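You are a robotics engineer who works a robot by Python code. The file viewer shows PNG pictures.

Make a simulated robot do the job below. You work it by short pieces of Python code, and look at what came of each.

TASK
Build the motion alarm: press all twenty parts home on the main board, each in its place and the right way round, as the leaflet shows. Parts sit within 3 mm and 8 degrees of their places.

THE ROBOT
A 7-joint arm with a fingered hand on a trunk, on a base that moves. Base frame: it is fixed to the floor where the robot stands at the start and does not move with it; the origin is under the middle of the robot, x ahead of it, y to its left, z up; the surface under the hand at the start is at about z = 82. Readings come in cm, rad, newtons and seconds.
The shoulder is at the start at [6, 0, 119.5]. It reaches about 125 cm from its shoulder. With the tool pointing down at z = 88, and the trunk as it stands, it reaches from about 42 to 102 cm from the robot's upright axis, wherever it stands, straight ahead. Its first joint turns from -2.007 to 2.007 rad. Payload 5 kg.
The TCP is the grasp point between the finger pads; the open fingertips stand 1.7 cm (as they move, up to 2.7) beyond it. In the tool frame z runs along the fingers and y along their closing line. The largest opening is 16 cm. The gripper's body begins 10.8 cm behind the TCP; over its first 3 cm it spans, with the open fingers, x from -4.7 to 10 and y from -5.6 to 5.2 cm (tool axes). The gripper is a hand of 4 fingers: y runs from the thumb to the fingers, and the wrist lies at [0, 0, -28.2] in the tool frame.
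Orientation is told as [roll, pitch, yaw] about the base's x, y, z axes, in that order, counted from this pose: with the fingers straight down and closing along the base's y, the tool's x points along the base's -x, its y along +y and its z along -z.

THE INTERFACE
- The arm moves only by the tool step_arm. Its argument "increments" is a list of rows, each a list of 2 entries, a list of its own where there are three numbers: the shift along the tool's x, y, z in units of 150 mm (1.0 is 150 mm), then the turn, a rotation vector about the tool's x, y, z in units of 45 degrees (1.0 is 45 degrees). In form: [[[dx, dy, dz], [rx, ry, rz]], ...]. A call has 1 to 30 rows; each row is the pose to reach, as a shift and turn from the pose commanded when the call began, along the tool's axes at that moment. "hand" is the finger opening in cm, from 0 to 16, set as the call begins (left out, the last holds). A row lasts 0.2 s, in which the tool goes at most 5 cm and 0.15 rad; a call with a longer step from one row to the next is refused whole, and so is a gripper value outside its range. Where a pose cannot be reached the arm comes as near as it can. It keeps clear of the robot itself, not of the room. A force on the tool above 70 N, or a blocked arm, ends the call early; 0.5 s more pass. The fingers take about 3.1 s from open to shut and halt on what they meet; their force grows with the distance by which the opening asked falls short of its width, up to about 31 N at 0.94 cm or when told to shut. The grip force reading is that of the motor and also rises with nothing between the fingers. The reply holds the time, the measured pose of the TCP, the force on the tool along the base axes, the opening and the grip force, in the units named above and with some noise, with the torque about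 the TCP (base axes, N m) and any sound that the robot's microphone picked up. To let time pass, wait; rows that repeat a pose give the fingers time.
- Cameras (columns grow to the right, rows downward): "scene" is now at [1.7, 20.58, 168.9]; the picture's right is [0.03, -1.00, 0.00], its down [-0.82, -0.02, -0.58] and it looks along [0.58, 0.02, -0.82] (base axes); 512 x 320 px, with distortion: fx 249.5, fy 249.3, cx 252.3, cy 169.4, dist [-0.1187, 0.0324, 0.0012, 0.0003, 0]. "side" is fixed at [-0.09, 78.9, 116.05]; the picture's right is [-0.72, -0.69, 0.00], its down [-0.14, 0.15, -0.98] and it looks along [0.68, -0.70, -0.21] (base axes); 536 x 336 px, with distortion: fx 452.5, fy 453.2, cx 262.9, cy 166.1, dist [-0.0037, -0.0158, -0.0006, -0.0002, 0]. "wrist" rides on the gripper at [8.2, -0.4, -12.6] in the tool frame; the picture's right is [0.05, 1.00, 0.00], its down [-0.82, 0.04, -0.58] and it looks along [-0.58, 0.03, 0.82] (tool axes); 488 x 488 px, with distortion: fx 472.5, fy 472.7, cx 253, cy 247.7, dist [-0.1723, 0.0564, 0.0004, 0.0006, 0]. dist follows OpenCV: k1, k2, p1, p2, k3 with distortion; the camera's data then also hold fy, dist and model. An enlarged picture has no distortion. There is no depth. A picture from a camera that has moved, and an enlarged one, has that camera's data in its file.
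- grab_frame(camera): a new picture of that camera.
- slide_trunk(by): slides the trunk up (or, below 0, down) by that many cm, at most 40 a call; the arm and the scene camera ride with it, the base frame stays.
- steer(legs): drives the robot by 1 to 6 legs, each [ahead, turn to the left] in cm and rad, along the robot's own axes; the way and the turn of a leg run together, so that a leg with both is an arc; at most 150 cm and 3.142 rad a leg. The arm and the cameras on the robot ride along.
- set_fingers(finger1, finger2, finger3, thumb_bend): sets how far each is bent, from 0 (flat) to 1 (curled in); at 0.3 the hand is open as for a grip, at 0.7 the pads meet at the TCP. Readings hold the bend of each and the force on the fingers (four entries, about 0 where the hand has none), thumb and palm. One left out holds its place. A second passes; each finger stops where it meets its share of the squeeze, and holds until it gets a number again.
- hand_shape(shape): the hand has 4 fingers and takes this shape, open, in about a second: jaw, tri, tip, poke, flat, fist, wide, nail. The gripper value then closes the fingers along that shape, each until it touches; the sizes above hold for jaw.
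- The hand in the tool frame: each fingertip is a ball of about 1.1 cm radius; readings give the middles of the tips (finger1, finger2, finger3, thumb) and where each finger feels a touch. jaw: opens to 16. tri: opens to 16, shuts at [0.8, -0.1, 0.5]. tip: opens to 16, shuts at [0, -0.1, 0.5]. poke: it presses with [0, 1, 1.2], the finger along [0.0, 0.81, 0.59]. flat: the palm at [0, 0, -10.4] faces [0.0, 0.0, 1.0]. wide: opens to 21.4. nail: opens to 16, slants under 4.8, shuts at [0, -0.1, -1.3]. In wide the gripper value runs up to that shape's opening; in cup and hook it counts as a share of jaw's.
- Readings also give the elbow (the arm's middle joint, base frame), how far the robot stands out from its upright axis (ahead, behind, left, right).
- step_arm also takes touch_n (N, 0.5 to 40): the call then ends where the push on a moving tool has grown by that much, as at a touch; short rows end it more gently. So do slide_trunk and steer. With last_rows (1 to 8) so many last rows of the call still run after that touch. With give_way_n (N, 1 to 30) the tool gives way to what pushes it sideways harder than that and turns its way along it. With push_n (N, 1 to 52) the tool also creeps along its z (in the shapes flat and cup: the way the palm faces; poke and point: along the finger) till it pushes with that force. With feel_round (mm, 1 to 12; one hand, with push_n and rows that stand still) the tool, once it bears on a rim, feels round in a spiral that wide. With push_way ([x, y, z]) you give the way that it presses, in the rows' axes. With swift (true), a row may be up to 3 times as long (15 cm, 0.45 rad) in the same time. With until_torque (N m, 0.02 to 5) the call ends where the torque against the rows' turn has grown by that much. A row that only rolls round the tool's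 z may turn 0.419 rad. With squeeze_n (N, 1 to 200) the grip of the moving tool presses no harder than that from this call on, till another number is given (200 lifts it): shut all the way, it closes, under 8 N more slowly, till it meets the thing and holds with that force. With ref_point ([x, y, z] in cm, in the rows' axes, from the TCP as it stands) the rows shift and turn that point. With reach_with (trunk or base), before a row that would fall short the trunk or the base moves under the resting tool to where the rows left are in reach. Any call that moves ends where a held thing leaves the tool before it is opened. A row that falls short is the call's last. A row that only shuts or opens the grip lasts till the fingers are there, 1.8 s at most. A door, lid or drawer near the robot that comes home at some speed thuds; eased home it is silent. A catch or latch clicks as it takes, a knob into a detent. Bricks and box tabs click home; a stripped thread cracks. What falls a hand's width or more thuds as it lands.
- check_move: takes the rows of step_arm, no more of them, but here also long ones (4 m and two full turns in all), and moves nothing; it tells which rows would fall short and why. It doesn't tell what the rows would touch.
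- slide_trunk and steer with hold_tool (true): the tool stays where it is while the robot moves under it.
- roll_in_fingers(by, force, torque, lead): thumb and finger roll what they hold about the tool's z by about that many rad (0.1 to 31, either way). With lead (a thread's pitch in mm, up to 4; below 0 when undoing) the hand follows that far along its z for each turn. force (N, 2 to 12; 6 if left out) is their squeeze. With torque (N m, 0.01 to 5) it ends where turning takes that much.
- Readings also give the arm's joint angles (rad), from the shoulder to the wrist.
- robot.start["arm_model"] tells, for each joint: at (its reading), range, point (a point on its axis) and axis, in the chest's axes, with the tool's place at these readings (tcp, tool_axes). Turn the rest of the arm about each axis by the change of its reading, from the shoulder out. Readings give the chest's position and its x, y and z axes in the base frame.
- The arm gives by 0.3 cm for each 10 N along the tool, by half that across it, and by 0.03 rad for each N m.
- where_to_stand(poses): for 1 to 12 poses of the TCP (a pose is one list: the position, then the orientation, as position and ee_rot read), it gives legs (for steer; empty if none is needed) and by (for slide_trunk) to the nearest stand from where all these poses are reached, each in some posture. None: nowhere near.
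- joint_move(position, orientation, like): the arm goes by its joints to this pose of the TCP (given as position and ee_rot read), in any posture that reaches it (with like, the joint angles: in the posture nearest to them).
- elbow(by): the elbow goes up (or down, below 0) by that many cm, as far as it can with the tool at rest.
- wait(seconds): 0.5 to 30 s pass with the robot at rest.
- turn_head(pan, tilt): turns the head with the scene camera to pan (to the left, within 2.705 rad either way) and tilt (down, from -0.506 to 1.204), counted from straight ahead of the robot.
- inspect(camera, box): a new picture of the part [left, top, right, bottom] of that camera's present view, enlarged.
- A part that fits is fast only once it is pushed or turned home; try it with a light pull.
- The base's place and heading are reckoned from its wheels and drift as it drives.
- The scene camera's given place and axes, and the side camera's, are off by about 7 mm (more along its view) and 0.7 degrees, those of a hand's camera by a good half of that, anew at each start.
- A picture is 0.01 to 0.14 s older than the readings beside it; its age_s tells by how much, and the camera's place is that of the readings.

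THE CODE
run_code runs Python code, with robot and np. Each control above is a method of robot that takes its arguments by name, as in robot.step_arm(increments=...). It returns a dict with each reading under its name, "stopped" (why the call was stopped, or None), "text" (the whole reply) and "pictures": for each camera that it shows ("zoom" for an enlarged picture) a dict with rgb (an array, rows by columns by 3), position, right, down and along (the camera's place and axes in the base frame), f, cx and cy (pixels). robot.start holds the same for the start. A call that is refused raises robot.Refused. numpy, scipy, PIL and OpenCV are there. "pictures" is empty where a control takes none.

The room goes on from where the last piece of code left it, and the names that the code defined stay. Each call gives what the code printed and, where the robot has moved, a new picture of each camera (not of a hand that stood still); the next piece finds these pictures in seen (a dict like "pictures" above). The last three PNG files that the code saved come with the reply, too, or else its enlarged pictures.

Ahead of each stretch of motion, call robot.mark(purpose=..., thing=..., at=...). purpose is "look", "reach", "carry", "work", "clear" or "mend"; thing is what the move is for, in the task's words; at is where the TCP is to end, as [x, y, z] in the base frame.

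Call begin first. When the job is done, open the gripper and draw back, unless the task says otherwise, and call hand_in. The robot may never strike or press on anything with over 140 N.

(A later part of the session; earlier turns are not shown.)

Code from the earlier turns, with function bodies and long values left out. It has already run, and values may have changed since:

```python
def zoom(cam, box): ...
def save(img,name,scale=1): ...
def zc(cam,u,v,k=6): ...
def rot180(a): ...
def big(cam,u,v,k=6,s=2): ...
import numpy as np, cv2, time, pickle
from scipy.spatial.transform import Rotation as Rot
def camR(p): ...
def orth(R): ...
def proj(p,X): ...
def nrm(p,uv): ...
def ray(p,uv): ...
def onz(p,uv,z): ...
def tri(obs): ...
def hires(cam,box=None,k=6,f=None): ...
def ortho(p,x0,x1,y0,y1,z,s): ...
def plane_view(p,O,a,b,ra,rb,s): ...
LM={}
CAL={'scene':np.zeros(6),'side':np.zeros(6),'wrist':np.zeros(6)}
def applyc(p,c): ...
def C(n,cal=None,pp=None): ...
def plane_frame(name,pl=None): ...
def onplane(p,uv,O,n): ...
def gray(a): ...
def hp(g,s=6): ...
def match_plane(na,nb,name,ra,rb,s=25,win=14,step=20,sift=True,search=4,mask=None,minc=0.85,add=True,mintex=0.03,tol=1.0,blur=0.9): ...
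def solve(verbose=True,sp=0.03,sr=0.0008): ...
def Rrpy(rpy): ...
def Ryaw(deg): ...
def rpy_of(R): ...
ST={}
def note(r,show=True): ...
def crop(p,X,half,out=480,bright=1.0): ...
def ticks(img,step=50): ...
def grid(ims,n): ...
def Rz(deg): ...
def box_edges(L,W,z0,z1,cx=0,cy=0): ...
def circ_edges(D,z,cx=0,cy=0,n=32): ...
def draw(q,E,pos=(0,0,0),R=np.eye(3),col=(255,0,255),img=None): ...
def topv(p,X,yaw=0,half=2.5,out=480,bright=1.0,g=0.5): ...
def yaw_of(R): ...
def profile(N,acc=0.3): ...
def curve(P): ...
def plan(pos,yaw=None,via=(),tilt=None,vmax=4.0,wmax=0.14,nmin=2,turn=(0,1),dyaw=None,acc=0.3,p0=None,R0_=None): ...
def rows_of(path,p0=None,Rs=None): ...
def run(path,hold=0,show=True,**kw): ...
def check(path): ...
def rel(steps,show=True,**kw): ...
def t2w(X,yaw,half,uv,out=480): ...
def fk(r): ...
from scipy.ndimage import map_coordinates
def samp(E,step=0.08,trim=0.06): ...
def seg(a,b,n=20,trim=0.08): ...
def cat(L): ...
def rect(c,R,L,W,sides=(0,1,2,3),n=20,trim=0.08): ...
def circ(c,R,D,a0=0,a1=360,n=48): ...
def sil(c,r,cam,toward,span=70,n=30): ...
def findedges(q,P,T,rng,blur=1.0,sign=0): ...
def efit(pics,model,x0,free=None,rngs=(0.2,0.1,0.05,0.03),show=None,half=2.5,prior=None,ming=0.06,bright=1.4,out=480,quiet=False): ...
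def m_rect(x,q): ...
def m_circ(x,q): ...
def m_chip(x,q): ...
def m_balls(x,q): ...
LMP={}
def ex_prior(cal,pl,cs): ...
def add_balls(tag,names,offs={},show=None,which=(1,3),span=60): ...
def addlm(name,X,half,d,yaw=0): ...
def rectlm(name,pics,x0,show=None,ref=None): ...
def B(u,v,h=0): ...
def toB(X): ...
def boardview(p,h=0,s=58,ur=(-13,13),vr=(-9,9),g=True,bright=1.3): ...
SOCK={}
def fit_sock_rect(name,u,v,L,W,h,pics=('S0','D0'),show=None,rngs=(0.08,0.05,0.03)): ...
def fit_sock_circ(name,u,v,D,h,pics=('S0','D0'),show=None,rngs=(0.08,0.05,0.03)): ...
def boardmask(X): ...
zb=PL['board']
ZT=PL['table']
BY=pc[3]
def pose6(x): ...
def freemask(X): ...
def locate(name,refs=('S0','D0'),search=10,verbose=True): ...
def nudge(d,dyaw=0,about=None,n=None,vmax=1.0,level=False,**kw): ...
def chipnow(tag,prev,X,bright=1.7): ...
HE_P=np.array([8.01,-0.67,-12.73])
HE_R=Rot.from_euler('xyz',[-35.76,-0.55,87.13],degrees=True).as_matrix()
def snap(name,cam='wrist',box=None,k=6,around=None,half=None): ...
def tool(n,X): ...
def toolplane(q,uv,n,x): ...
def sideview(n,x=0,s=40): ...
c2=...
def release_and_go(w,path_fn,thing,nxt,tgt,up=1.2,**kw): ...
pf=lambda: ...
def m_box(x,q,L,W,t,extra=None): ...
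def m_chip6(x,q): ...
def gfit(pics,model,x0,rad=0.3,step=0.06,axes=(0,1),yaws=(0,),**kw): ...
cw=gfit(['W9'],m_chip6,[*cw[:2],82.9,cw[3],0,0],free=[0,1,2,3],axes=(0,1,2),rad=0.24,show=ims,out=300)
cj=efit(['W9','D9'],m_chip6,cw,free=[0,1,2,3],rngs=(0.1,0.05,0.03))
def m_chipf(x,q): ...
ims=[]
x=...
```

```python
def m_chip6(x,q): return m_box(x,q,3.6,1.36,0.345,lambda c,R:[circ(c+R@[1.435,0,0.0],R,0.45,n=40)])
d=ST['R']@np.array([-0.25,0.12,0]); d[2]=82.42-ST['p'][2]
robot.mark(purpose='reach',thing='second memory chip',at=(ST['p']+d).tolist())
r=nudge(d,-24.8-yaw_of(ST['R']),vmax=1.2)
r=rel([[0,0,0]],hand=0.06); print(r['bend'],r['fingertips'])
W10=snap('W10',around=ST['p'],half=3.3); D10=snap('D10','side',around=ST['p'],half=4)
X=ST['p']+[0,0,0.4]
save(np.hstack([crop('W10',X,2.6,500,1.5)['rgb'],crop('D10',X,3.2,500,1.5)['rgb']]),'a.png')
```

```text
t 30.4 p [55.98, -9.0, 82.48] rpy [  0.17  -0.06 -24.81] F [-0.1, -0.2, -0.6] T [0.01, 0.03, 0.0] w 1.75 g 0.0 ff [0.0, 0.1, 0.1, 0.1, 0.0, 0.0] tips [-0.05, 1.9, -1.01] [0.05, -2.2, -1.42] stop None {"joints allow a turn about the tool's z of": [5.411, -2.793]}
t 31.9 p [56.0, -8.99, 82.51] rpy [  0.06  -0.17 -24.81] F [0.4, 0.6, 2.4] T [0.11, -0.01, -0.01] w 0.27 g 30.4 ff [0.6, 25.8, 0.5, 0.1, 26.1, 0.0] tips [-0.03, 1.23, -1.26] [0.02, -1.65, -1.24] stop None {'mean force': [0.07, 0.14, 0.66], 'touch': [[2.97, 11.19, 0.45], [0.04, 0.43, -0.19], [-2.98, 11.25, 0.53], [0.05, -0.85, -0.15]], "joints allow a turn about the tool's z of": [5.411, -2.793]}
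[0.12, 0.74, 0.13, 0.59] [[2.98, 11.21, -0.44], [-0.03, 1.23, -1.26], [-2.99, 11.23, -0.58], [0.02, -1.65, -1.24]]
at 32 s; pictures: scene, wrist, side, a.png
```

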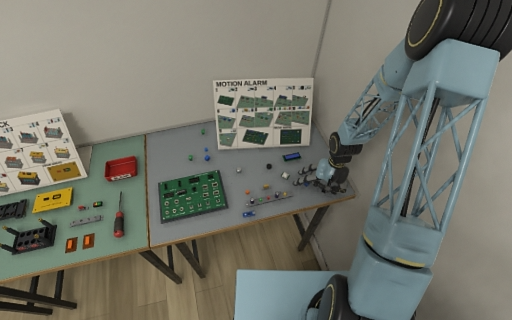

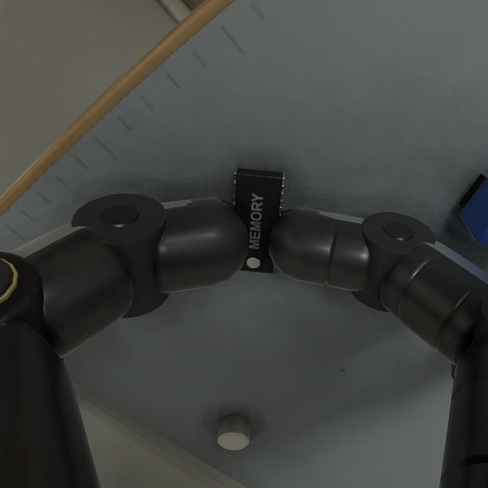

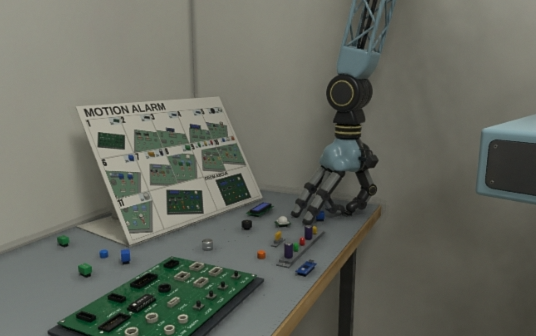

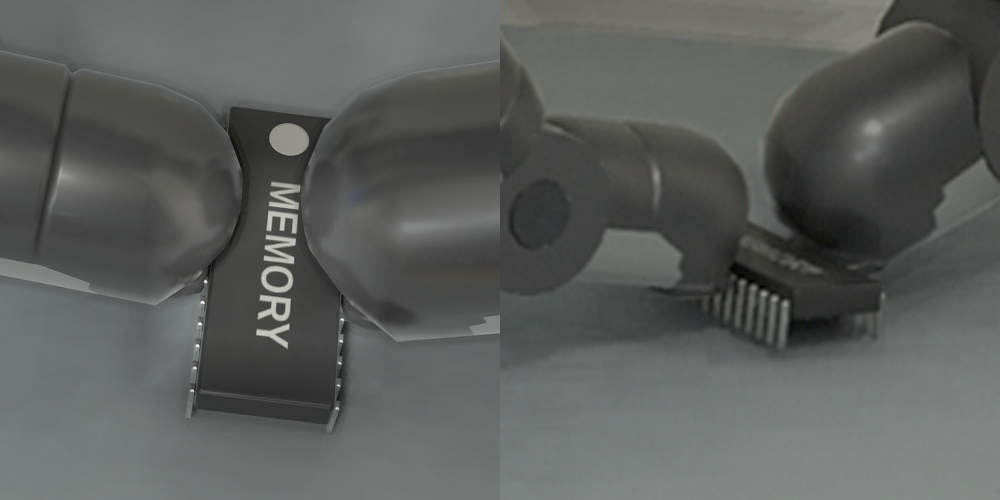

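```python
def m_chip6(x,q):
    def ex(c,R):
        return [circ(c+R@[1.435,0,0.0],R,0.45,n=40)]
    return m_box(x,q,3.6,1.36,0.345,ex)
ims=[]
for roll in (0,-6,6):
    cg=gfit(['W10','D10'],m_chip6,[*(ST['p']+ST['R']@[0,-0.2,-0.35]),-25,roll,0],axes=(0,1,2),rad=0.24,yaws=(-2,0,2),show=ims if roll==0 else None,out=500)
    print('in tool',(cg[:3]-ST['p'])@ST['R'])
save(grid(ims,2),'a.png')
```

```text
fit [ 55.96   -9.299  82.847 -25.079   4.79   -0.078] inliers [0.84, 0.23]
in tool [-0.09437215 -0.2969803  -0.33653918]
fit [ 55.841  -9.261  83.043 -24.609   5.281   1.309] inliers [0.83, 0.42]
in tool [ 0.02887629 -0.31244107 -0.53319466]
fit [ 55.894  -9.279  82.956 -24.771   5.171   0.716] inliers [0.81, 0.33]
in tool [-0.0264457  -0.30661915 -0.4458871 ]
at 32 s; pictures: a.png
```

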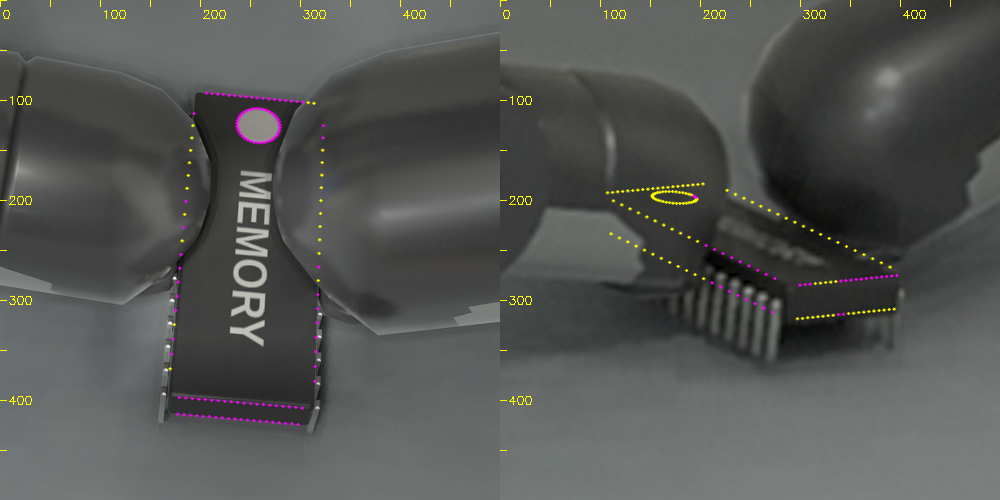

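```python
def spare(): 
    r=note(robot.set_fingers(finger1=0.0,finger3=0.0)); print(r['bend'],r['fingertips']); return r
yaw=BY+180; off=np.array([-0.08,-0.29,0])
tgt=B(*SOCK['memL'][:2])-Ryaw(yaw)@off; tgt[2]=zb+0.34+0.7+0.74-0.38
robot.mark(purpose='carry',thing='second memory chip',at=tgt.tolist())
spare()
p0=ST['p']
path=plan(tgt,yaw,via=[[p0[0],p0[1],93],[tgt[0],tgt[1],93]],turn=(0.07,0.92),vmax=4.5); print(len(path),tgt)
r=run(path,hold=1); print(r['bend'])
W11=snap('W11',box=[30,20,470,350]); D11=snap('D11','side',around=ST['p'],half=4); locate('W11')
ims=[]
ch=gfit(['W11','D11'],m_chip6,[*(ST['p']+ST['R']@[-0.08,-0.29,-0.38]),yaw,5,0],axes=(0,1,2),rad=0.24,yaws=(-1.5,0,1.5),show=ims,out=500,bright=1.7)
print('chip in board',toB(ch[:3]),ch[3]-BY-180,'in tool',(ch[:3]-ST['p'])@ST['R'])
save(grid(ims,2),'a.png')
```

```text
t 32.8 p [55.97, -8.96, 82.66] rpy [  0.17  -0.17 -24.81] F [-0.1, 1.2, 2.6] T [0.0, -0.03, -0.01] w 13.13 g 26.3 ff [0.1, 27.0, 0.0, 0.0, 26.0, 0.1] tips [-0.03, 1.23, -1.26] [0.02, -1.65, -1.24] stop None {'mean force': [0.18, 0.27, 3.25], 'touch': [None, [0.03, 0.4, -0.17], None, [0.07, -0.89, 0.03]]}
[0.0, 0.74, 0.0, 0.59] [[2.98, 12.59, -1.59], [-0.03, 1.23, -1.26], [-3.13, 12.44, -1.6], [0.02, -1.65, -1.24]]
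28 [50.10224801 53.15253991 85.08656442]
t 36.7 p [52.25, 28.51, 92.67] rpy [ 0.4   0.11 57.81] F [-0.5, -1.0, 0.3] T [0.05, -0.01, -0.01] w 12.61 g 0.0 ff [0.0, 0.0, 0.0, 0.1, 0.0, 0.0] tips [0.04, 0.27, -1.85] [-0.02, -1.51, -1.27] stop stopped in row 18: the held thing left the tool; the commanded pose is now the measured one {"joints allow a turn about the tool's z of": [6.109, -1.92], 'stopped in row 18': 'the held thing left the tool; the commanded pose is now the measured one'}
[0.02, 0.79, 0.0, 0.6]
located W11 471 rms 0.0071 span [12.4 16. ] [ 0.1426  0.1741  0.2642  0.0022  0.0001 -0.0004]
fit [ 52.777  28.636  92.996 108.831   3.991   0.146] inliers [0.23, 0.36]
chip in board [15.9044807  -2.61549093  9.30904157] 1.9795032976503535 in tool [-0.38638222 -0.37671778 -0.32902448]
at 37 s; pictures: scene, wrist, side, a.png
```

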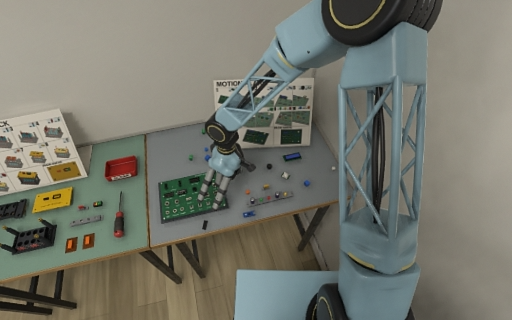

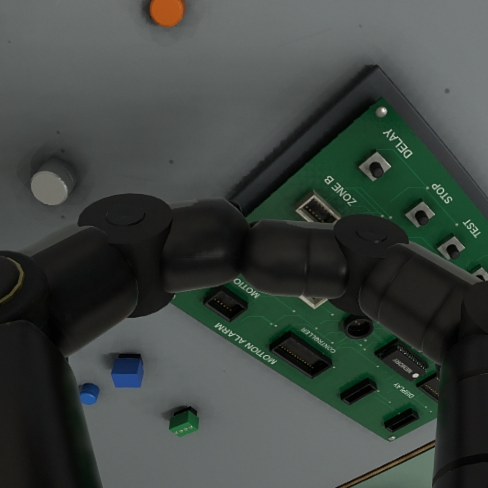

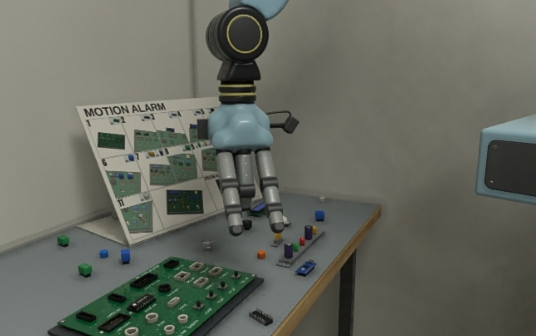

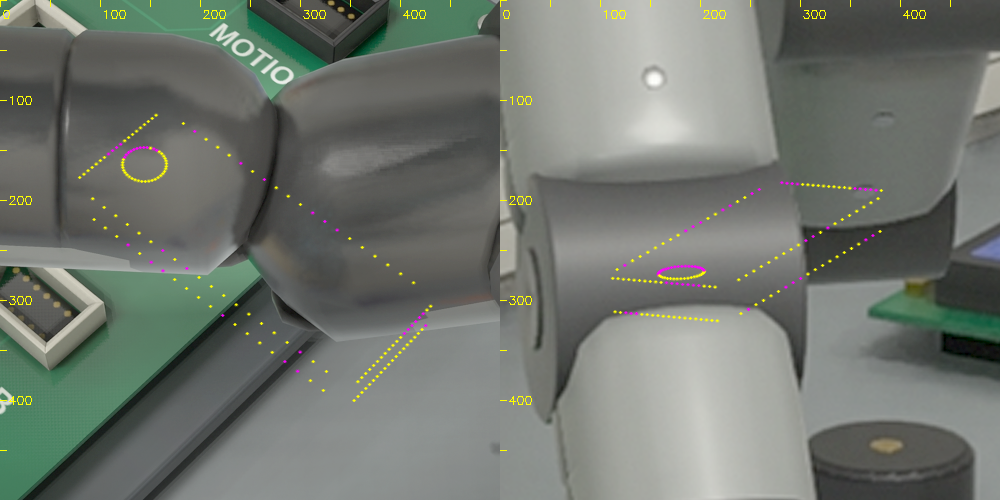

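```python
S12=snap('S12','scene',[140,130,350,245]); D12=snap('D12','side',[30,190,380,336])
X=onz(C('S12'),proj(C('S12'),onz(applyc(dict(seen['scene'],cam='scene'),CAL['scene']),[205,225],82.5)),82.5); print(X)
save(grid([crop(n,X,3.2,560,1.6)['rgb'] for n in ('S12','D12')],2),'a.png')
O,a,b,n=plane_frame('table')
save(np.vstack([plane_view(C(p),O,a,b,(-62,18),(-68,-32),14) for p in ('S0','S12')]),'b.png')
```

```text
[38.88975863 37.73535138 82.5       ]
at 37 s; pictures: a.png, b.png
```

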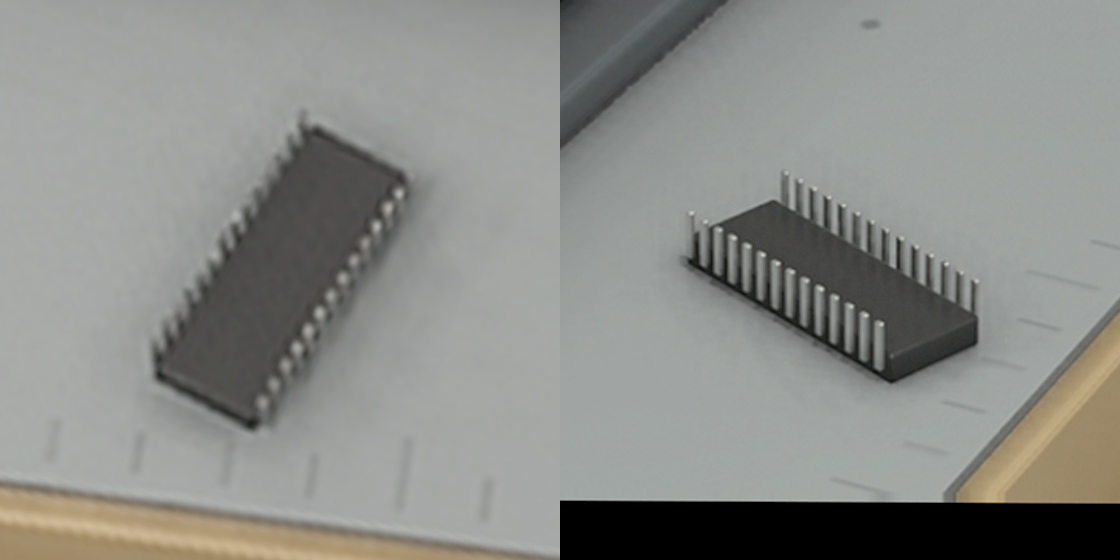

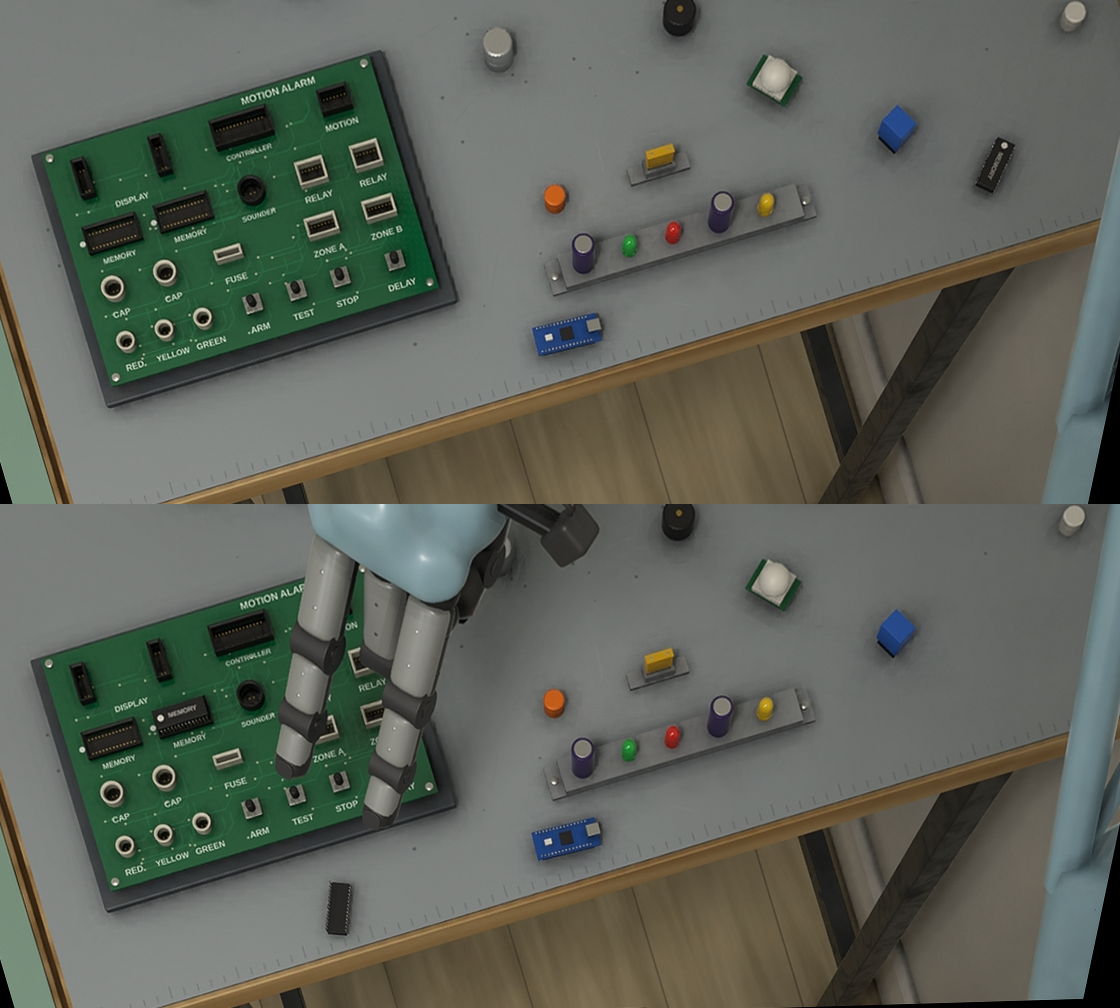

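```python
ims=[]
def m_body(x,q): return m_box(x,q,3.6,1.36,0.345)
cu=gfit(['S12','D12'],m_body,[39.0,37.8,ZT+0.35,-4,0,0],rad=0.36,yaws=(-3,-1.5,0,1.5,3),free=[0,1,2,3],show=ims,out=400)
save(grid(ims,2),'a.png')
o=ortho(C(dict(seen['scene'],cam='scene')),30,100,35,105,ZT,13)
for x in range(30,101,10):
    cv2.line(o,(0,(100-x)*13),(2000,(100-x)*13),(255,255,0),1); cv2.putText(o,str(x),(2,(100-x)*13-3),0,0.5,(255,255,0),1)
for y in range(35,106,10):
    cv2.line(o,((105-y)*13,0),((105-y)*13,2000),(255,255,0),1); cv2.putText(o,str(y),((105-y)*13+2,20),0,0.5,(255,255,0),1)
save(o,'b.png')
pk=cu[:3]+Rz(cu[3])@[-1.4,0,0]
for dy in (118,-242):
    path=plan([pk[0]-1,pk[1],85.5],cu[3]+180,via=[[pk[0]-1,pk[1],93]],tilt=(0,52),dyaw=dy); print(dy,len(path)); check(path)
```

```text
fit [38.974 37.801 82.531 -5.135  0.     0.   ] inliers [0.7, 0.93]
118 23
every row is in reach
fingertips at the last pose, as now bent (base frame): [[36.4, 25.6, 88.6], [35.2, 37.7, 86.6], [32.6, 25.6, 84.0], [35.8, 39.5, 86.3]]
-242 45
would fall short: row 11, 12, 13, 14, 15 (row 11: joint 4 at its end (1 is at the shoulder); short by 1.9 cm and 0.401 rad; another posture of the arm reaches the last pose; with reach_with the robot looks for a place from which the rows are in reach)
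fingertips at the last pose, as now bent (base frame): [[36.4, 25.6, 88.6], [35.2, 37.7, 86.6], [32.6, 25.6, 84.0], [35.8, 39.5, 86.3]]
at 37 s; pictures: scene, wrist, side, a.png, b.png
```

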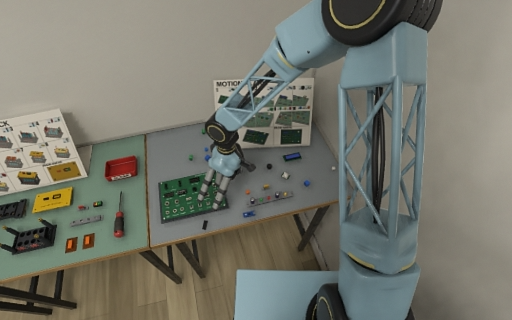

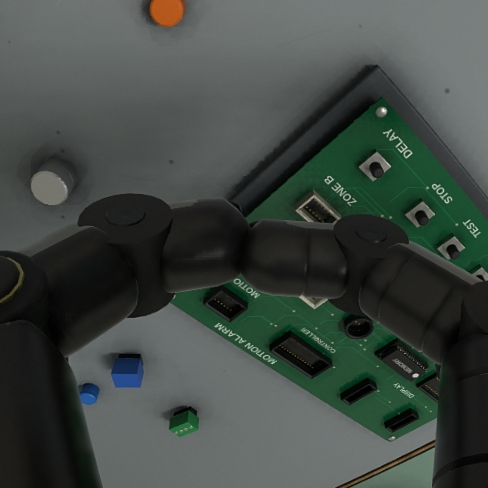

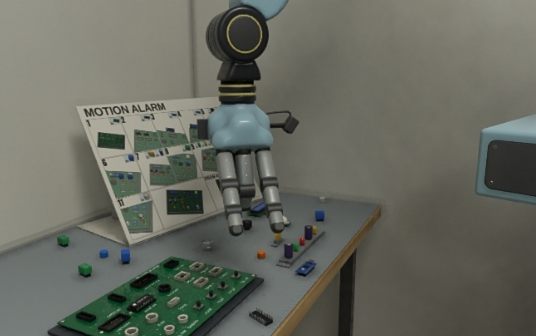

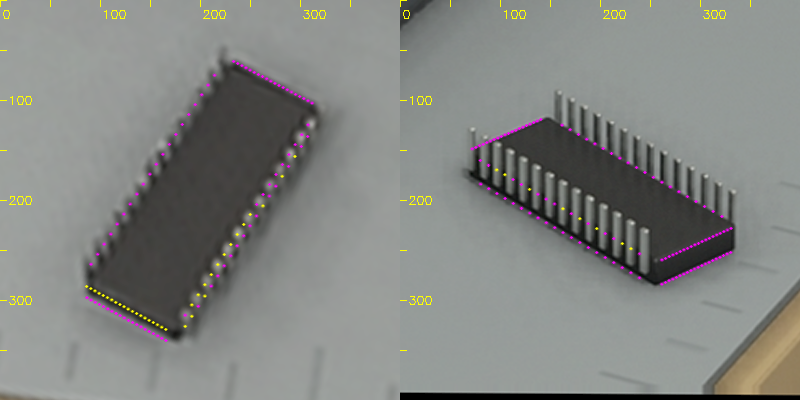

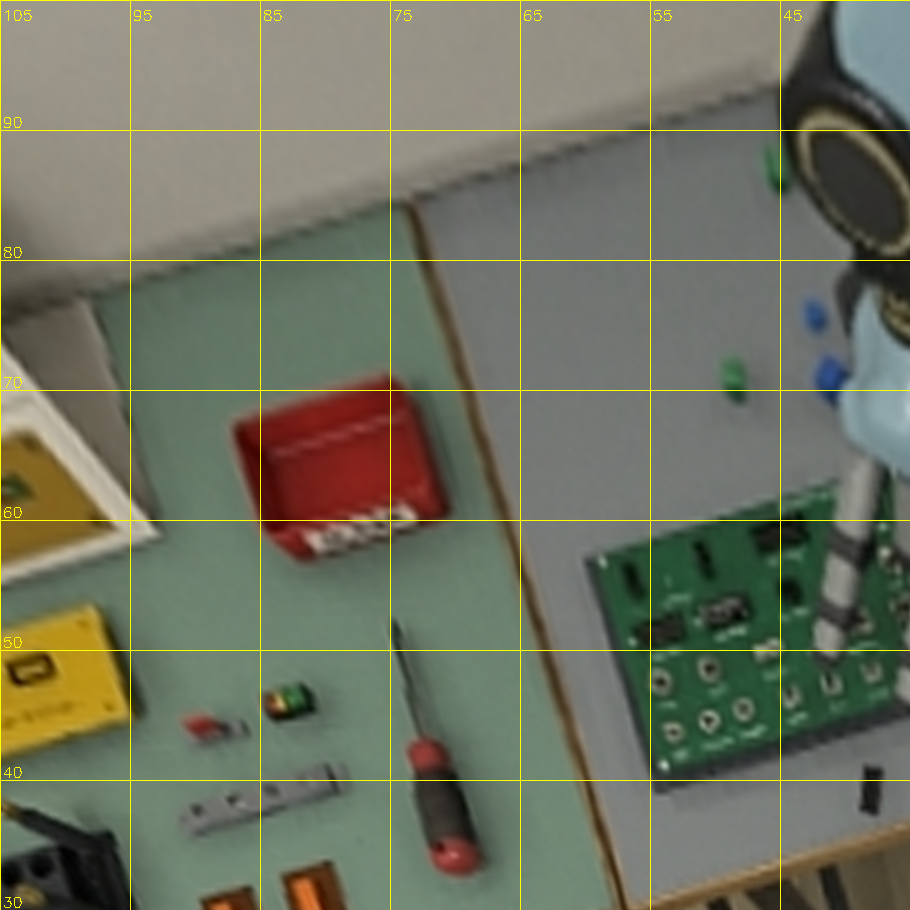

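```python
th=50
az=cu[3]; e=Rz(az)[:,0]
pk=np.array([cu[0],cu[1],ZT+0.52])+e*(-1.8+0.36+0.138)
Rp=Ryaw(az+180)@Rot.from_euler('y',th,degrees=True).as_matrix()
pk=pk+Rp[:,1]*0.15
hov=pk+np.array([0,0,1.7])-e*0.3
path=plan(hov,az+180,via=[[hov[0]+2,hov[1],95]],tilt=(0,th),dyaw=118,turn=(0,0.75),vmax=3); print(len(path),hov)
# clearance of the lower spare fingertip on the way
for p,R in path[::2]:
    t=p+R@[-3,12.4,-1.5]; print((t).round(1),end=' ')
robot.mark(purpose='mend',thing='second memory chip',at=hov.tolist())
r=run(path,hold=1,hand=2.2,squeeze_n=200); print(r['bend'],r['joint angles'])
W13=snap('W13',around=cu[:3],half=4); D13=snap('D13','side',around=cu[:3]+[-1,0,1],half=5)
ims=[]
cw=gfit(['W13'],m_body,[*cu[:2],ZT+0.35,cu[3],0,0],rad=0.48,yaws=(-1.5,0,1.5),free=[0,1,3],show=ims,out=560,half=3.5)
ims.append(crop('D13',cu[:3]+[-1,0,1],4,560,1.5)['rgb']); save(grid(ims,2),'a.png')
```

```text
31 [37.36527452 37.79535428 84.31217579]
[43.3 37.6 94.2] [42.4 37.4 94.2] [40.9 36.9 94.2] [38.8 36.  94.1] [36.3 34.5 93.9] [34.2 32.6 93.5] [32.8 30.5 93. ] [32.2 28.6 92.2] [32.5 26.9 91.1] [33.5 25.7 89.7] [35.2 25.  87.9] [34.2 25.4 86.3] [33.7 25.6 84.9] [33.4 25.7 83.8] [33.2 25.7 83.2] [33.2 25.7 83. ] t 40.5 p [42.9, 34.95, 92.12] rpy [  0.11  34.72 139.69] F [0.5, 0.0, 0.0] T [0.0, 0.01, 0.04] w 2.01 g 0.0 ff [0.1, 0.0, 0.0, 0.1, 0.1, 0.0] tips [-0.04, 2.09, -1.24] [0.04, -2.27, -1.39] stop None {"joints allow a turn about the tool's z of": [5.934, -1.222]}
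t 43.9 p [37.49, 37.77, 84.18] rpy [  0.4   50.02 174.81] F [-0.7, -0.5, -0.9] T [0.03, 0.04, -0.02] w 2.01 g 0.0 ff [0.0, 0.0, 0.0, 0.0, 0.0, 0.0] tips [-0.04, 2.09, -1.24] [0.04, -2.27, -1.39] stop None {"joints allow a turn about the tool's z of": [4.887, -1.396]}
[0.02, 0.7, 0.01, 0.55] [-0.878, 0.951, 0.466, 2.363, -1.859, 1.265, -1.576]
fit [38.942 37.581 82.442 -5.802  0.     0.   ] inliers [0.85]
at 44 s; pictures: scene, wrist, side, a.png
```

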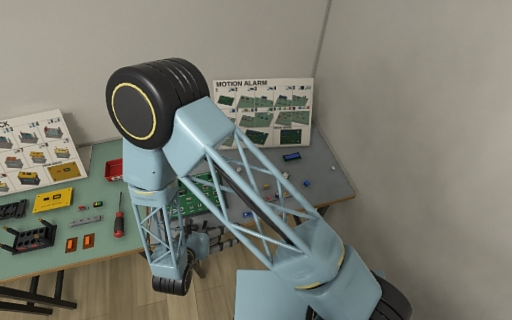

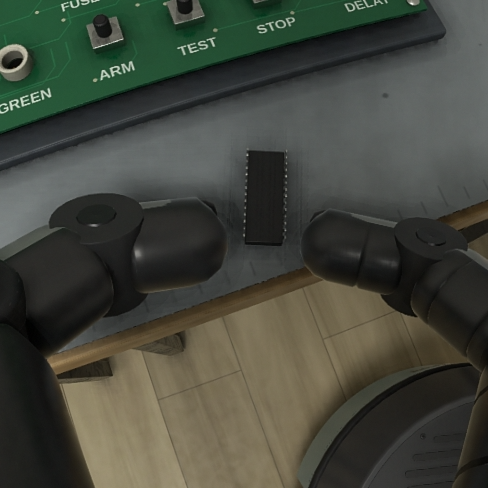

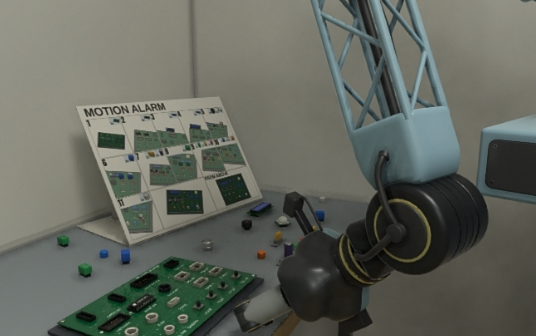

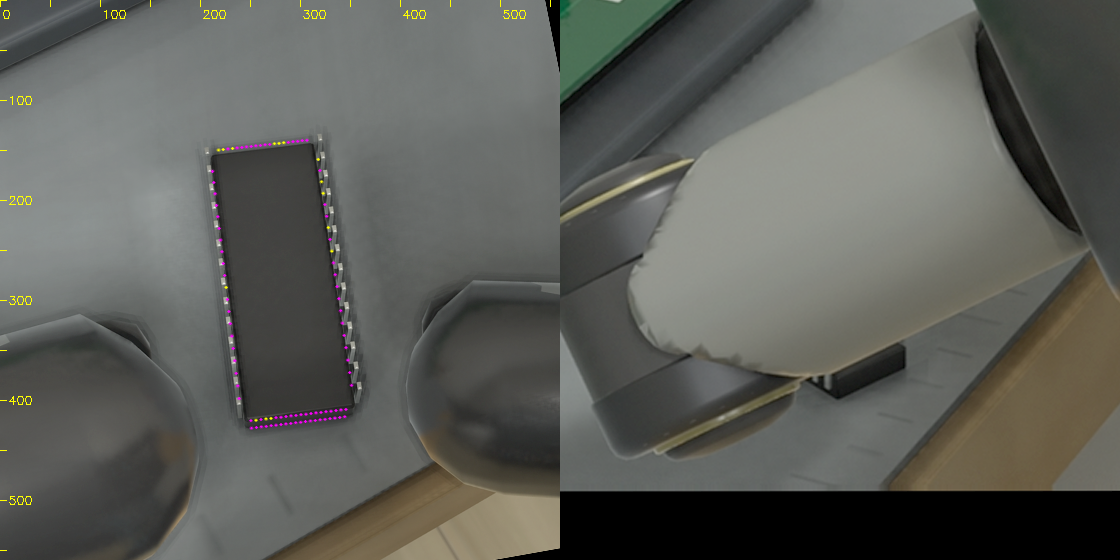

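```python
W13=snap('W13',box=[0,0,488,330]); q0=C('W13'); locate('W13')
q1=C('W13'); 
ims=[]
cw=gfit(['W13'],m_body,[*cu[:2],ZT+0.35,cu[3],0,0],rad=0.3,yaws=(-1.5,0,1.5),free=[0,1,3],show=ims,out=400,half=2.5)
cw2=efit(['W13','D12'],m_body,cw,free=[0,1,2,3],rngs=(0.06,0.04,0.025),show=ims,out=400,half=2.5)
def hand_true(n):
    q=C(n); Rt=camR(q).T@HE_R.T; return q['position']-Rt@HE_P,Rt
pt,Rt=hand_true('W13'); print('true tcp',pt,'read',ST['p'],np.degrees(rpy_of(Rt)))
save(grid(ims,3),'a.png')
```

```text
located W13 370 rms 0.0066 span [15.5  4.7] [-0.1229 -0.0666 -0.1046  0.0039  0.0006 -0.0008]
fit [39.082 37.69  82.442 -5.265  0.     0.   ] inliers [0.96]
fit [39.084 37.689 82.436 -5.253  0.     0.   ] inliers [0.97, 0.93]
true tcp [37.59145326 37.88343679 84.31170661] read [37.49 37.77 84.18] [  0.46087565  50.24216731 174.89624346]
at 44 s; pictures: a.png
```

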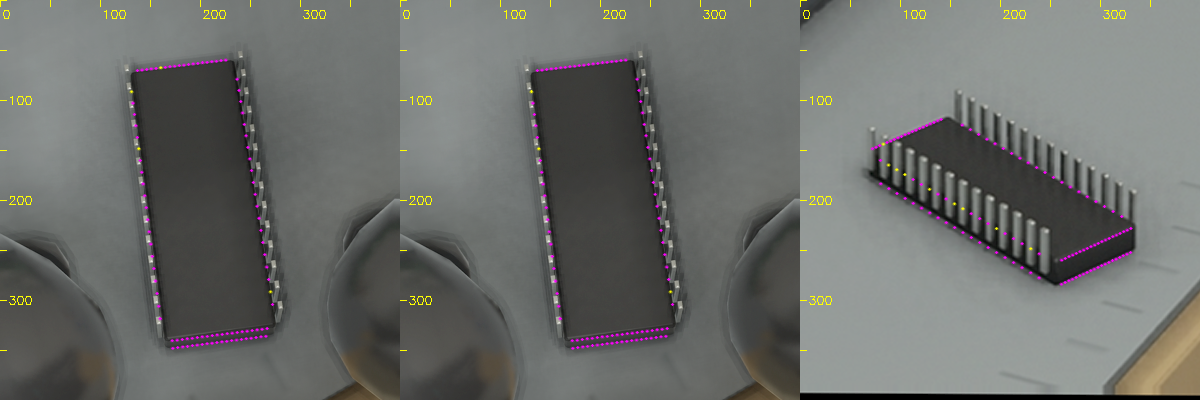

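```python
e=Rz(cw2[3])[:,0]
T=np.array([cw2[0],cw2[1],ZT+0.52])+e*(-1.30)+Rt[:,1]*0.17; d=T-pt; print(d)
robot.mark(purpose='mend',thing='second memory chip',at=(ST['p']+d).tolist())
r=nudge(d,0,n=6,touch_n=2.5)
W14=snap('W14',box=[0,0,488,330]); locate('W14'); pt,Rt=hand_true('W14'); print('true tcp',pt,'want',T)
im=crop('W14',T+e*0.8,2.6,640,1.6); 
save(im['rgb'],'a.png')
```

```text
[ 0.18192968 -0.24437319 -1.69865629]
t 45.6 p [37.63, 37.65, 82.59] rpy [  0.4   50.02 174.92] F [-0.4, 0.3, 0.0] T [-0.02, 0.0, -0.02] w 2.01 g 0.0 ff [0.1, 0.1, 0.0, 0.1, 0.0, 0.0] tips [-0.04, 2.09, -1.24] [0.04, -2.27, -1.39] stop None {"joints allow a turn about the tool's z of": [4.887, -1.571]}
located W14 165 rms 0.0066 span [9.2 2.3] [-0.0598 -0.1031 -0.0756  0.0017  0.0001 -0.0012]
true tcp [37.7400816  37.70772917 82.69444237] want [37.77338294 37.6390636  82.61305032]
at 46 s; pictures: scene, wrist, side, a.png
```

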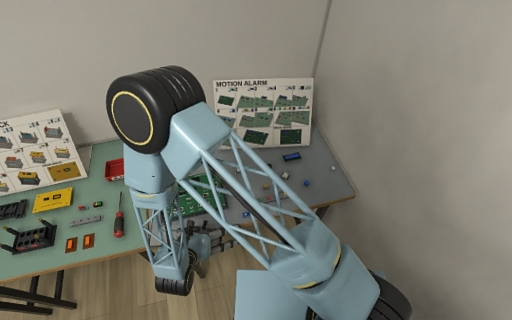

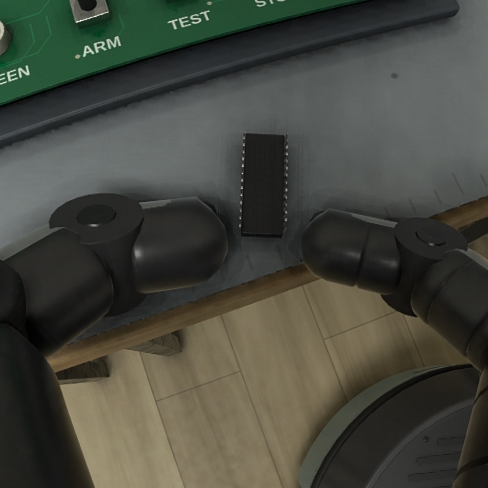

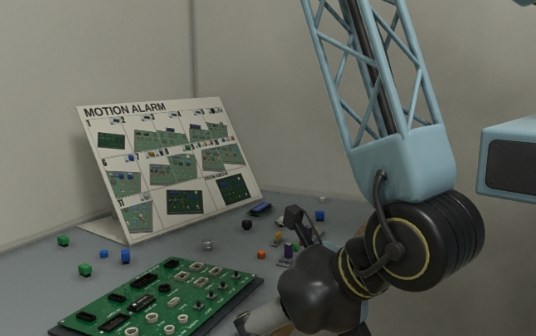

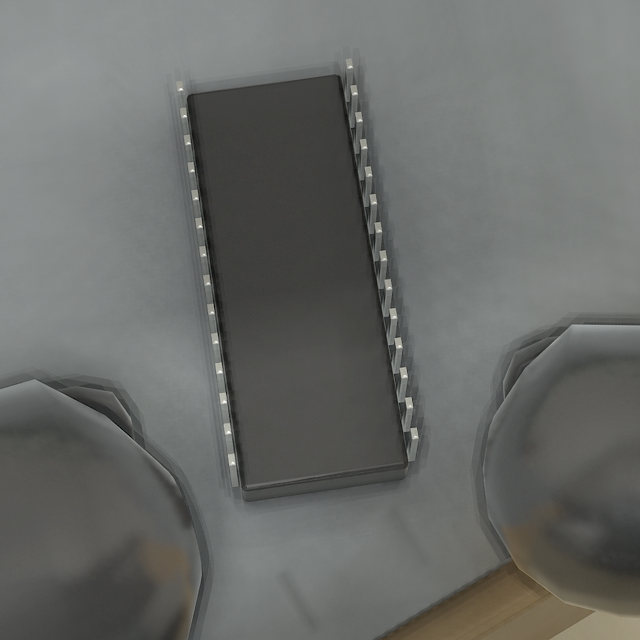

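```python
r=rel([[0.03,-0.03,-0.07],[0.05,-0.05,-0.14]],touch_n=2)
r=rel([[0,0,0]],hand=0.12,squeeze_n=7); print(r['bend'],r['fingertips'])
W15=snap('W15',box=[0,0,488,330]); locate('W15'); pt,Rt=hand_true('W15'); print('true tcp',pt,'want',T)
ims=[crop('W15',T+e*0.8,2.6,560,1.6)['rgb']]
cg=gfit(['W15'],m_body,cw2,rad=0.24,yaws=(-3,-1.5,0,1.5,3),free=[0,1,2,3,4,5],show=ims,out=560,half=2.5)
save(grid(ims,2),'a.png')
```

```text
t 46.7 p [37.84, 37.52, 82.48] rpy [  0.4   50.02 174.81] F [-0.3, -0.2, 0.0] T [0.0, 0.01, 0.01] w 2.21 g 0.1 ff [0.0, 0.0, 0.0, 0.0, 0.3, 0.1] tips [-0.04, 2.09, -1.24] [-0.05, -2.37, -1.4] stop stopped in row 2: the force on the tool changed by as much as was asked; the commanded pose now lies on the row's line, as far along as the tool got {"joints allow a turn about the tool's z of": [4.887, -1.571], 'stopped in row 2': "the force on the tool changed by as much as was asked; the commanded pose now lies on the row's line, as far along as the tool got"}
t 48.2 p [37.84, 37.51, 82.49] rpy [  0.4   50.02 174.81] F [0.6, -0.1, 0.8] T [-0.01, 0.02, -0.01] w 0.73 g 2.5 ff [0.0, 2.7, 0.0, 0.1, 3.4, 0.0] tips [-0.07, 1.29, -1.16] [0.0, -1.88, -1.43] stop None {'mean force': [-0.12, -0.15, 0.73], 'touch': [None, [-0.09, 0.49, -0.22], None, [-0.16, -1.02, -0.19]], "joints allow a turn about the tool's z of": [4.887, -1.571]}
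[0.13, 0.74, 0.1, 0.58] [[3.02, 10.88, -0.25], [-0.07, 1.29, -1.16], [-3.01, 11.48, -0.64], [0.0, -1.88, -1.43]]
located W15 167 rms 0.0069 span [9.  2.3] [-0.0547 -0.0186 -0.0755  0.0014  0.0004 -0.0025]
true tcp [37.86315794 37.56266867 82.57249684] want [37.77338294 37.6390636  82.61305032]
Traceback (most recent call last):
  File "code46", line 5, in <module>
    cg=gfit(['W15'],m_body,cw2,rad=0.24,yaws=(-3,-1.5,0,1.5,3),free=[0,1,2,3,4,5],show=ims,out=560,half=2.5)
  File "code35", line 34, in gfit
    return efit(cams,model,best[1],**kw)
ValueError: operands could not be broadcast together with shapes (120,2) (100,2)
at 48 s; pictures: scene, wrist, side, 725_zoom.png, 726_zoom.png, 727_zoom.png
```

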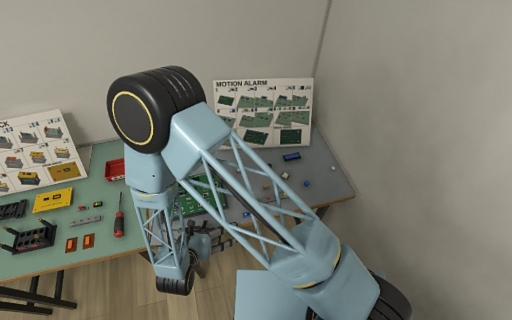

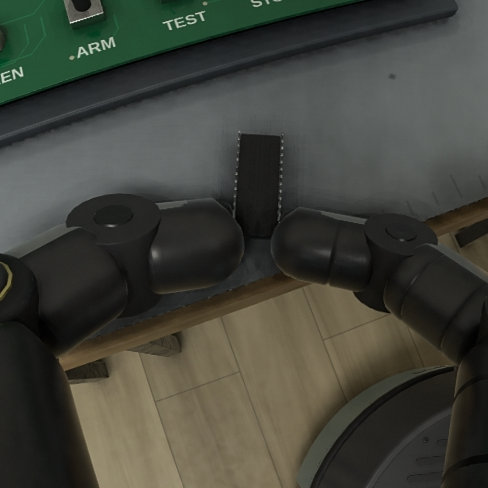

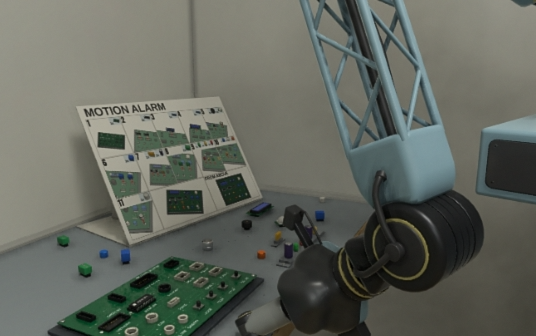

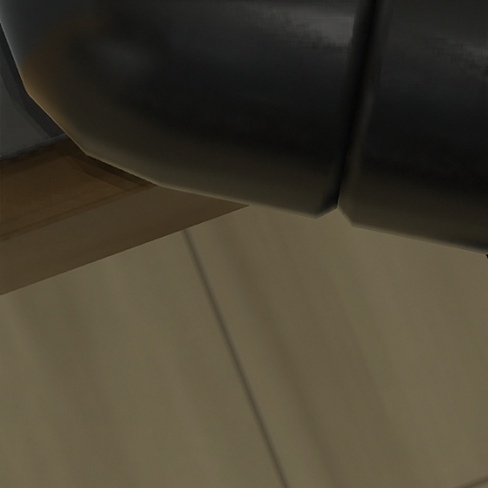

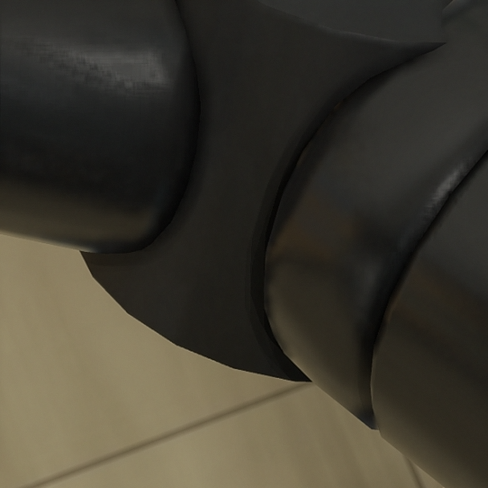

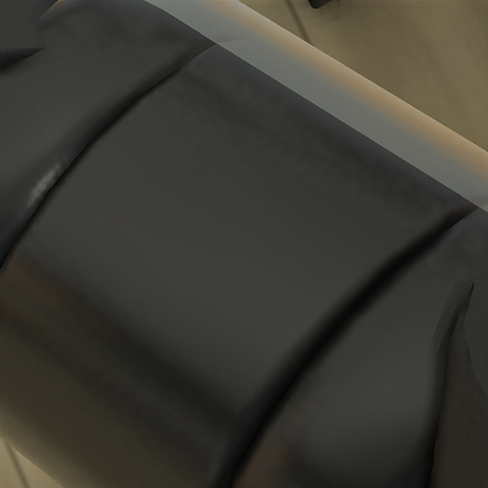

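```python
VIS={}
def m_box(x,q,L,W,t,extra=None):
    c,R=pose6(x); key=(tuple(np.round(q['position'],3)),round(L,1),round(W,1)) if False else tuple(np.round(q['position'],3))
    if key not in VIS:
        d=(q['position']-c)@R; near=[]
        if abs(d[1])>W/2+0.15*abs(d[2]): near.append(0 if d[1]>0 else 2)
        if abs(d[0])>L/2+0.15*abs(d[2]): near.append(3 if d[0]>0 else 1)
        VIS[key]=near
    near=VIS[key]; o=[rect(c,R,L,W)]
    if near: o.append(rect(c-R[:,2]*t,R,L,W,near))
    if extra: o+=extra(c,R)
    return cat(o)
_efit=efit
def efit(*a,**k): VIS.clear(); return _efit(*a,**k)
_gfit=gfit
def gfit(*a,**k): VIS.clear(); return _gfit(*a,**k)
ims=[crop('W15',T+e*0.8,2.6,560,1.6)['rgb']]
cg=gfit(['W15'],m_body,cw2,rad=0.24,yaws=(-3,-1.5,0,1.5,3),free=[0,1,2,3,4,5],show=ims,out=560,half=2.5)
save(grid(ims,2),'a.png')
p0=ST['p'].copy()
F=np.array([78.0,58.0,ZT+4.3])
path=plan(F,0,via=[[p0[0],p0[1],89],[48,42,91],[72,56,90]],tilt=(-3,-60),dyaw=-175,turn=(0.12,0.92),vmax=3); print(len(path)); check(path)
for p,R in path[::3]:
    print((p+R@[-3,11,-0.3]).round(1),(p+R@[3,11,-0.3]).round(1),(p+R@[10.5,-0.5,-13]).round(1),p.round(1))
```

```text
fit [39.035 37.71  82.744 -6.041 -0.653  4.415] inliers [0.86]
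47
every row is in reach
fingertips at the last pose, as now bent (base frame): [[75.8, 69.1, 84.5], [76.7, 59.4, 87.2], [78.4, 69.5, 89.9], [76.6, 56.2, 87.1]]
[34.6 26.8 80.5] [38.5 26.4 85.1] [34.7 38.4 98.9] [37.8 37.5 82.5]
[34.7 26.8 81.3] [38.5 26.4 85.9] [34.7 38.4 99.8] [37.9 37.5 83.4]
[34.9 26.9 83.1] [38.7 26.5 87.7] [ 35.   38.5 101.5] [38.1 37.6 85.1]
[35.9 27.3 85.6] [39.8 27.  90.2] [ 36.  39. 104.] [39.1 38.1 87.7]
[36.  29.7 88.1] [40.3 28.3 92. ] [ 41.4  40.2 106.4] [41.9 39.3 89.7]
[36.9 34.4 89.4] [41.  31.1 92.3] [ 48.7  40.  106.9] [46.  41.2 90.4]
[39.1 40.2 90.3] [42.1 35.3 92. ] [ 54.1  38.4 106.1] [50.1 43.4 90.6]
[42.7 46.3 91. ] [43.9 40.5 91.5] [ 56.8  36.4 104.3] [54.1 45.6 90.7]
[47.6 52.3 91.7] [46.8 46.5 90.8] [ 57.2  35.6 101.9] [58.1 47.9 90.6]
[53.6 57.7 92.1] [51.  52.8 90. ] [56.  37.  98.7] [62.1 50.2 90.4]
[60.4 62.  92.3] [56.6 58.8 89. ] [54.8 41.1 95. ] [66.1 52.4 90. ]
[67.5 65.3 92.1] [63.6 63.8 87.8] [55.  47.4 90.8] [70.  54.5 89.3]
[73.3 67.1 91.6] [70.  66.9 86.6] [56.9 53.5 86.9] [73.3 56.1 88.5]
[76.7 68.1 90.8] [73.7 68.2 85.6] [59.3 56.4 84.9] [75.7 57.2 87.5]
[78.2 68.6 90. ] [75.2 68.8 84.8] [60.8 56.9 84.2] [77.3 57.7 86.8]
[78.9 68.9 89.6] [75.9 69.  84.4] [61.5 57.2 83.8] [78.  58.  86.4]
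at 48 s; pictures: scene, wrist, side, a.png
```

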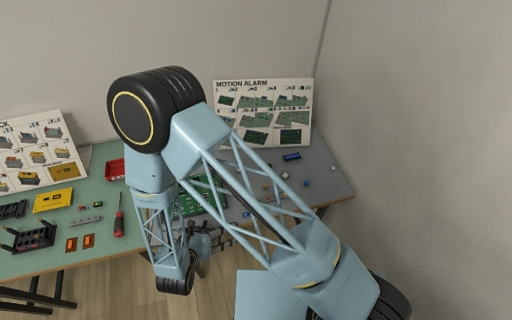

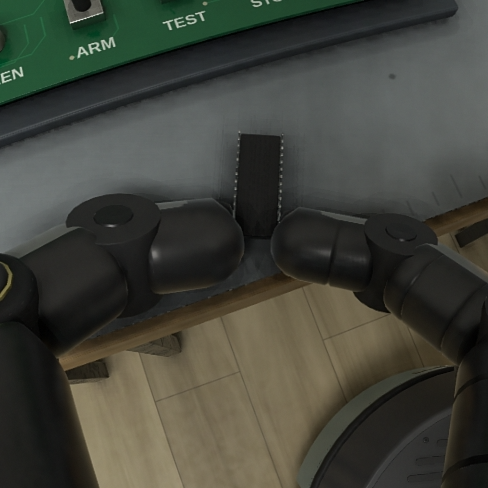

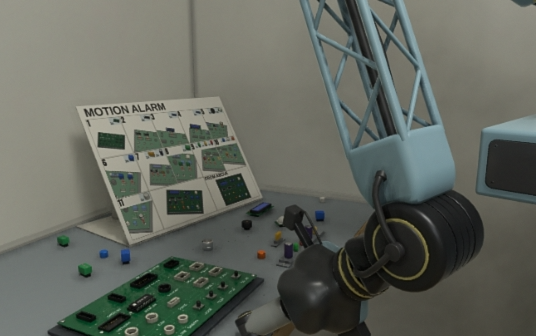

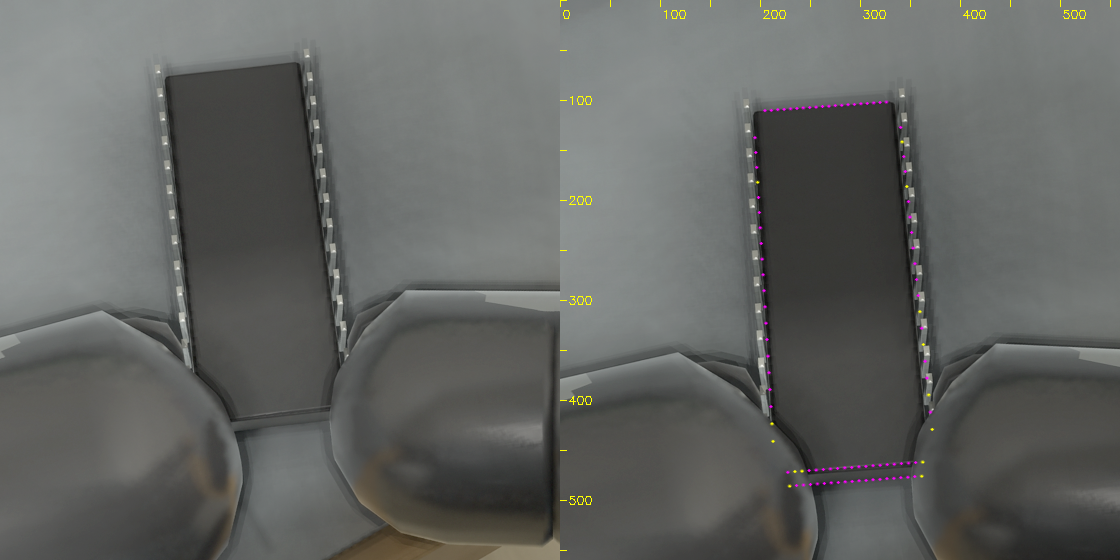

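```python
r=spare()
r=rel([[0.1*i,0.03*i,0.5*i] for i in (0.5,1.3,2.2,3)]); print(r['bend'])
W16=snap('W16',box=[150,60,380,300]); D16=snap('D16','side',around=ST['p'],half=5)
ims=[]
cg=gfit(['W16'],m_body,[*(cw2[:3]+ST['p']-W15['tcp']),cw2[3],0,0],rad=0.3,axes=(0,1,2),yaws=(-3,-1.5,0,1.5,3),free=[0,1,2,3,4,5],show=ims,out=500,half=2.5)
ims.append(crop('D16',ST['p'],4,500,1.5)['rgb']); save(grid(ims,2),'a.png')
```

```text
t 49.2 p [37.84, 37.53, 82.49] rpy [  0.4   50.02 174.81] F [0.2, 0.2, 0.2] T [-0.01, -0.04, -0.01] w 12.16 g 1.6 ff [0.1, 2.0, 0.1, 0.0, 2.4, 0.0] tips [-0.07, 1.29, -1.16] [0.05, -1.81, -1.41] stop None {'mean force': [-0.03, -0.4, 0.88], 'touch': [None, [-0.06, 0.57, -0.45], None, [-0.16, -1.0, -0.21]]}
[0.09, 0.73, 0.07, 0.58] [[2.95, 11.55, -0.68], [-0.07, 1.29, -1.16], [-2.92, 11.94, -1.1], [0.05, -1.81, -1.41]]
t 50.5 p [38.1, 37.63, 83.91] rpy [  0.4   50.02 174.81] F [-0.2, -0.2, 0.0] T [0.0, 0.02, -0.05] w 12.0 g 1.9 ff [0.0, 1.8, 0.0, 0.0, 1.8, 0.1] tips [-0.07, 1.29, -1.16] [0.05, -1.81, -1.41] stop None {'touch': [None, [-0.07, 0.48, -0.38], None, [-0.03, -1.03, -0.2]], "joints allow a turn about the tool's z of": [4.887, -1.571]}
[0.11, 0.73, 0.07, 0.58]
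fit [39.254 37.766 84.109 -6.091 -0.577  4.776] inliers [0.85]
at 50 s; pictures: scene, wrist, side, a.png
```

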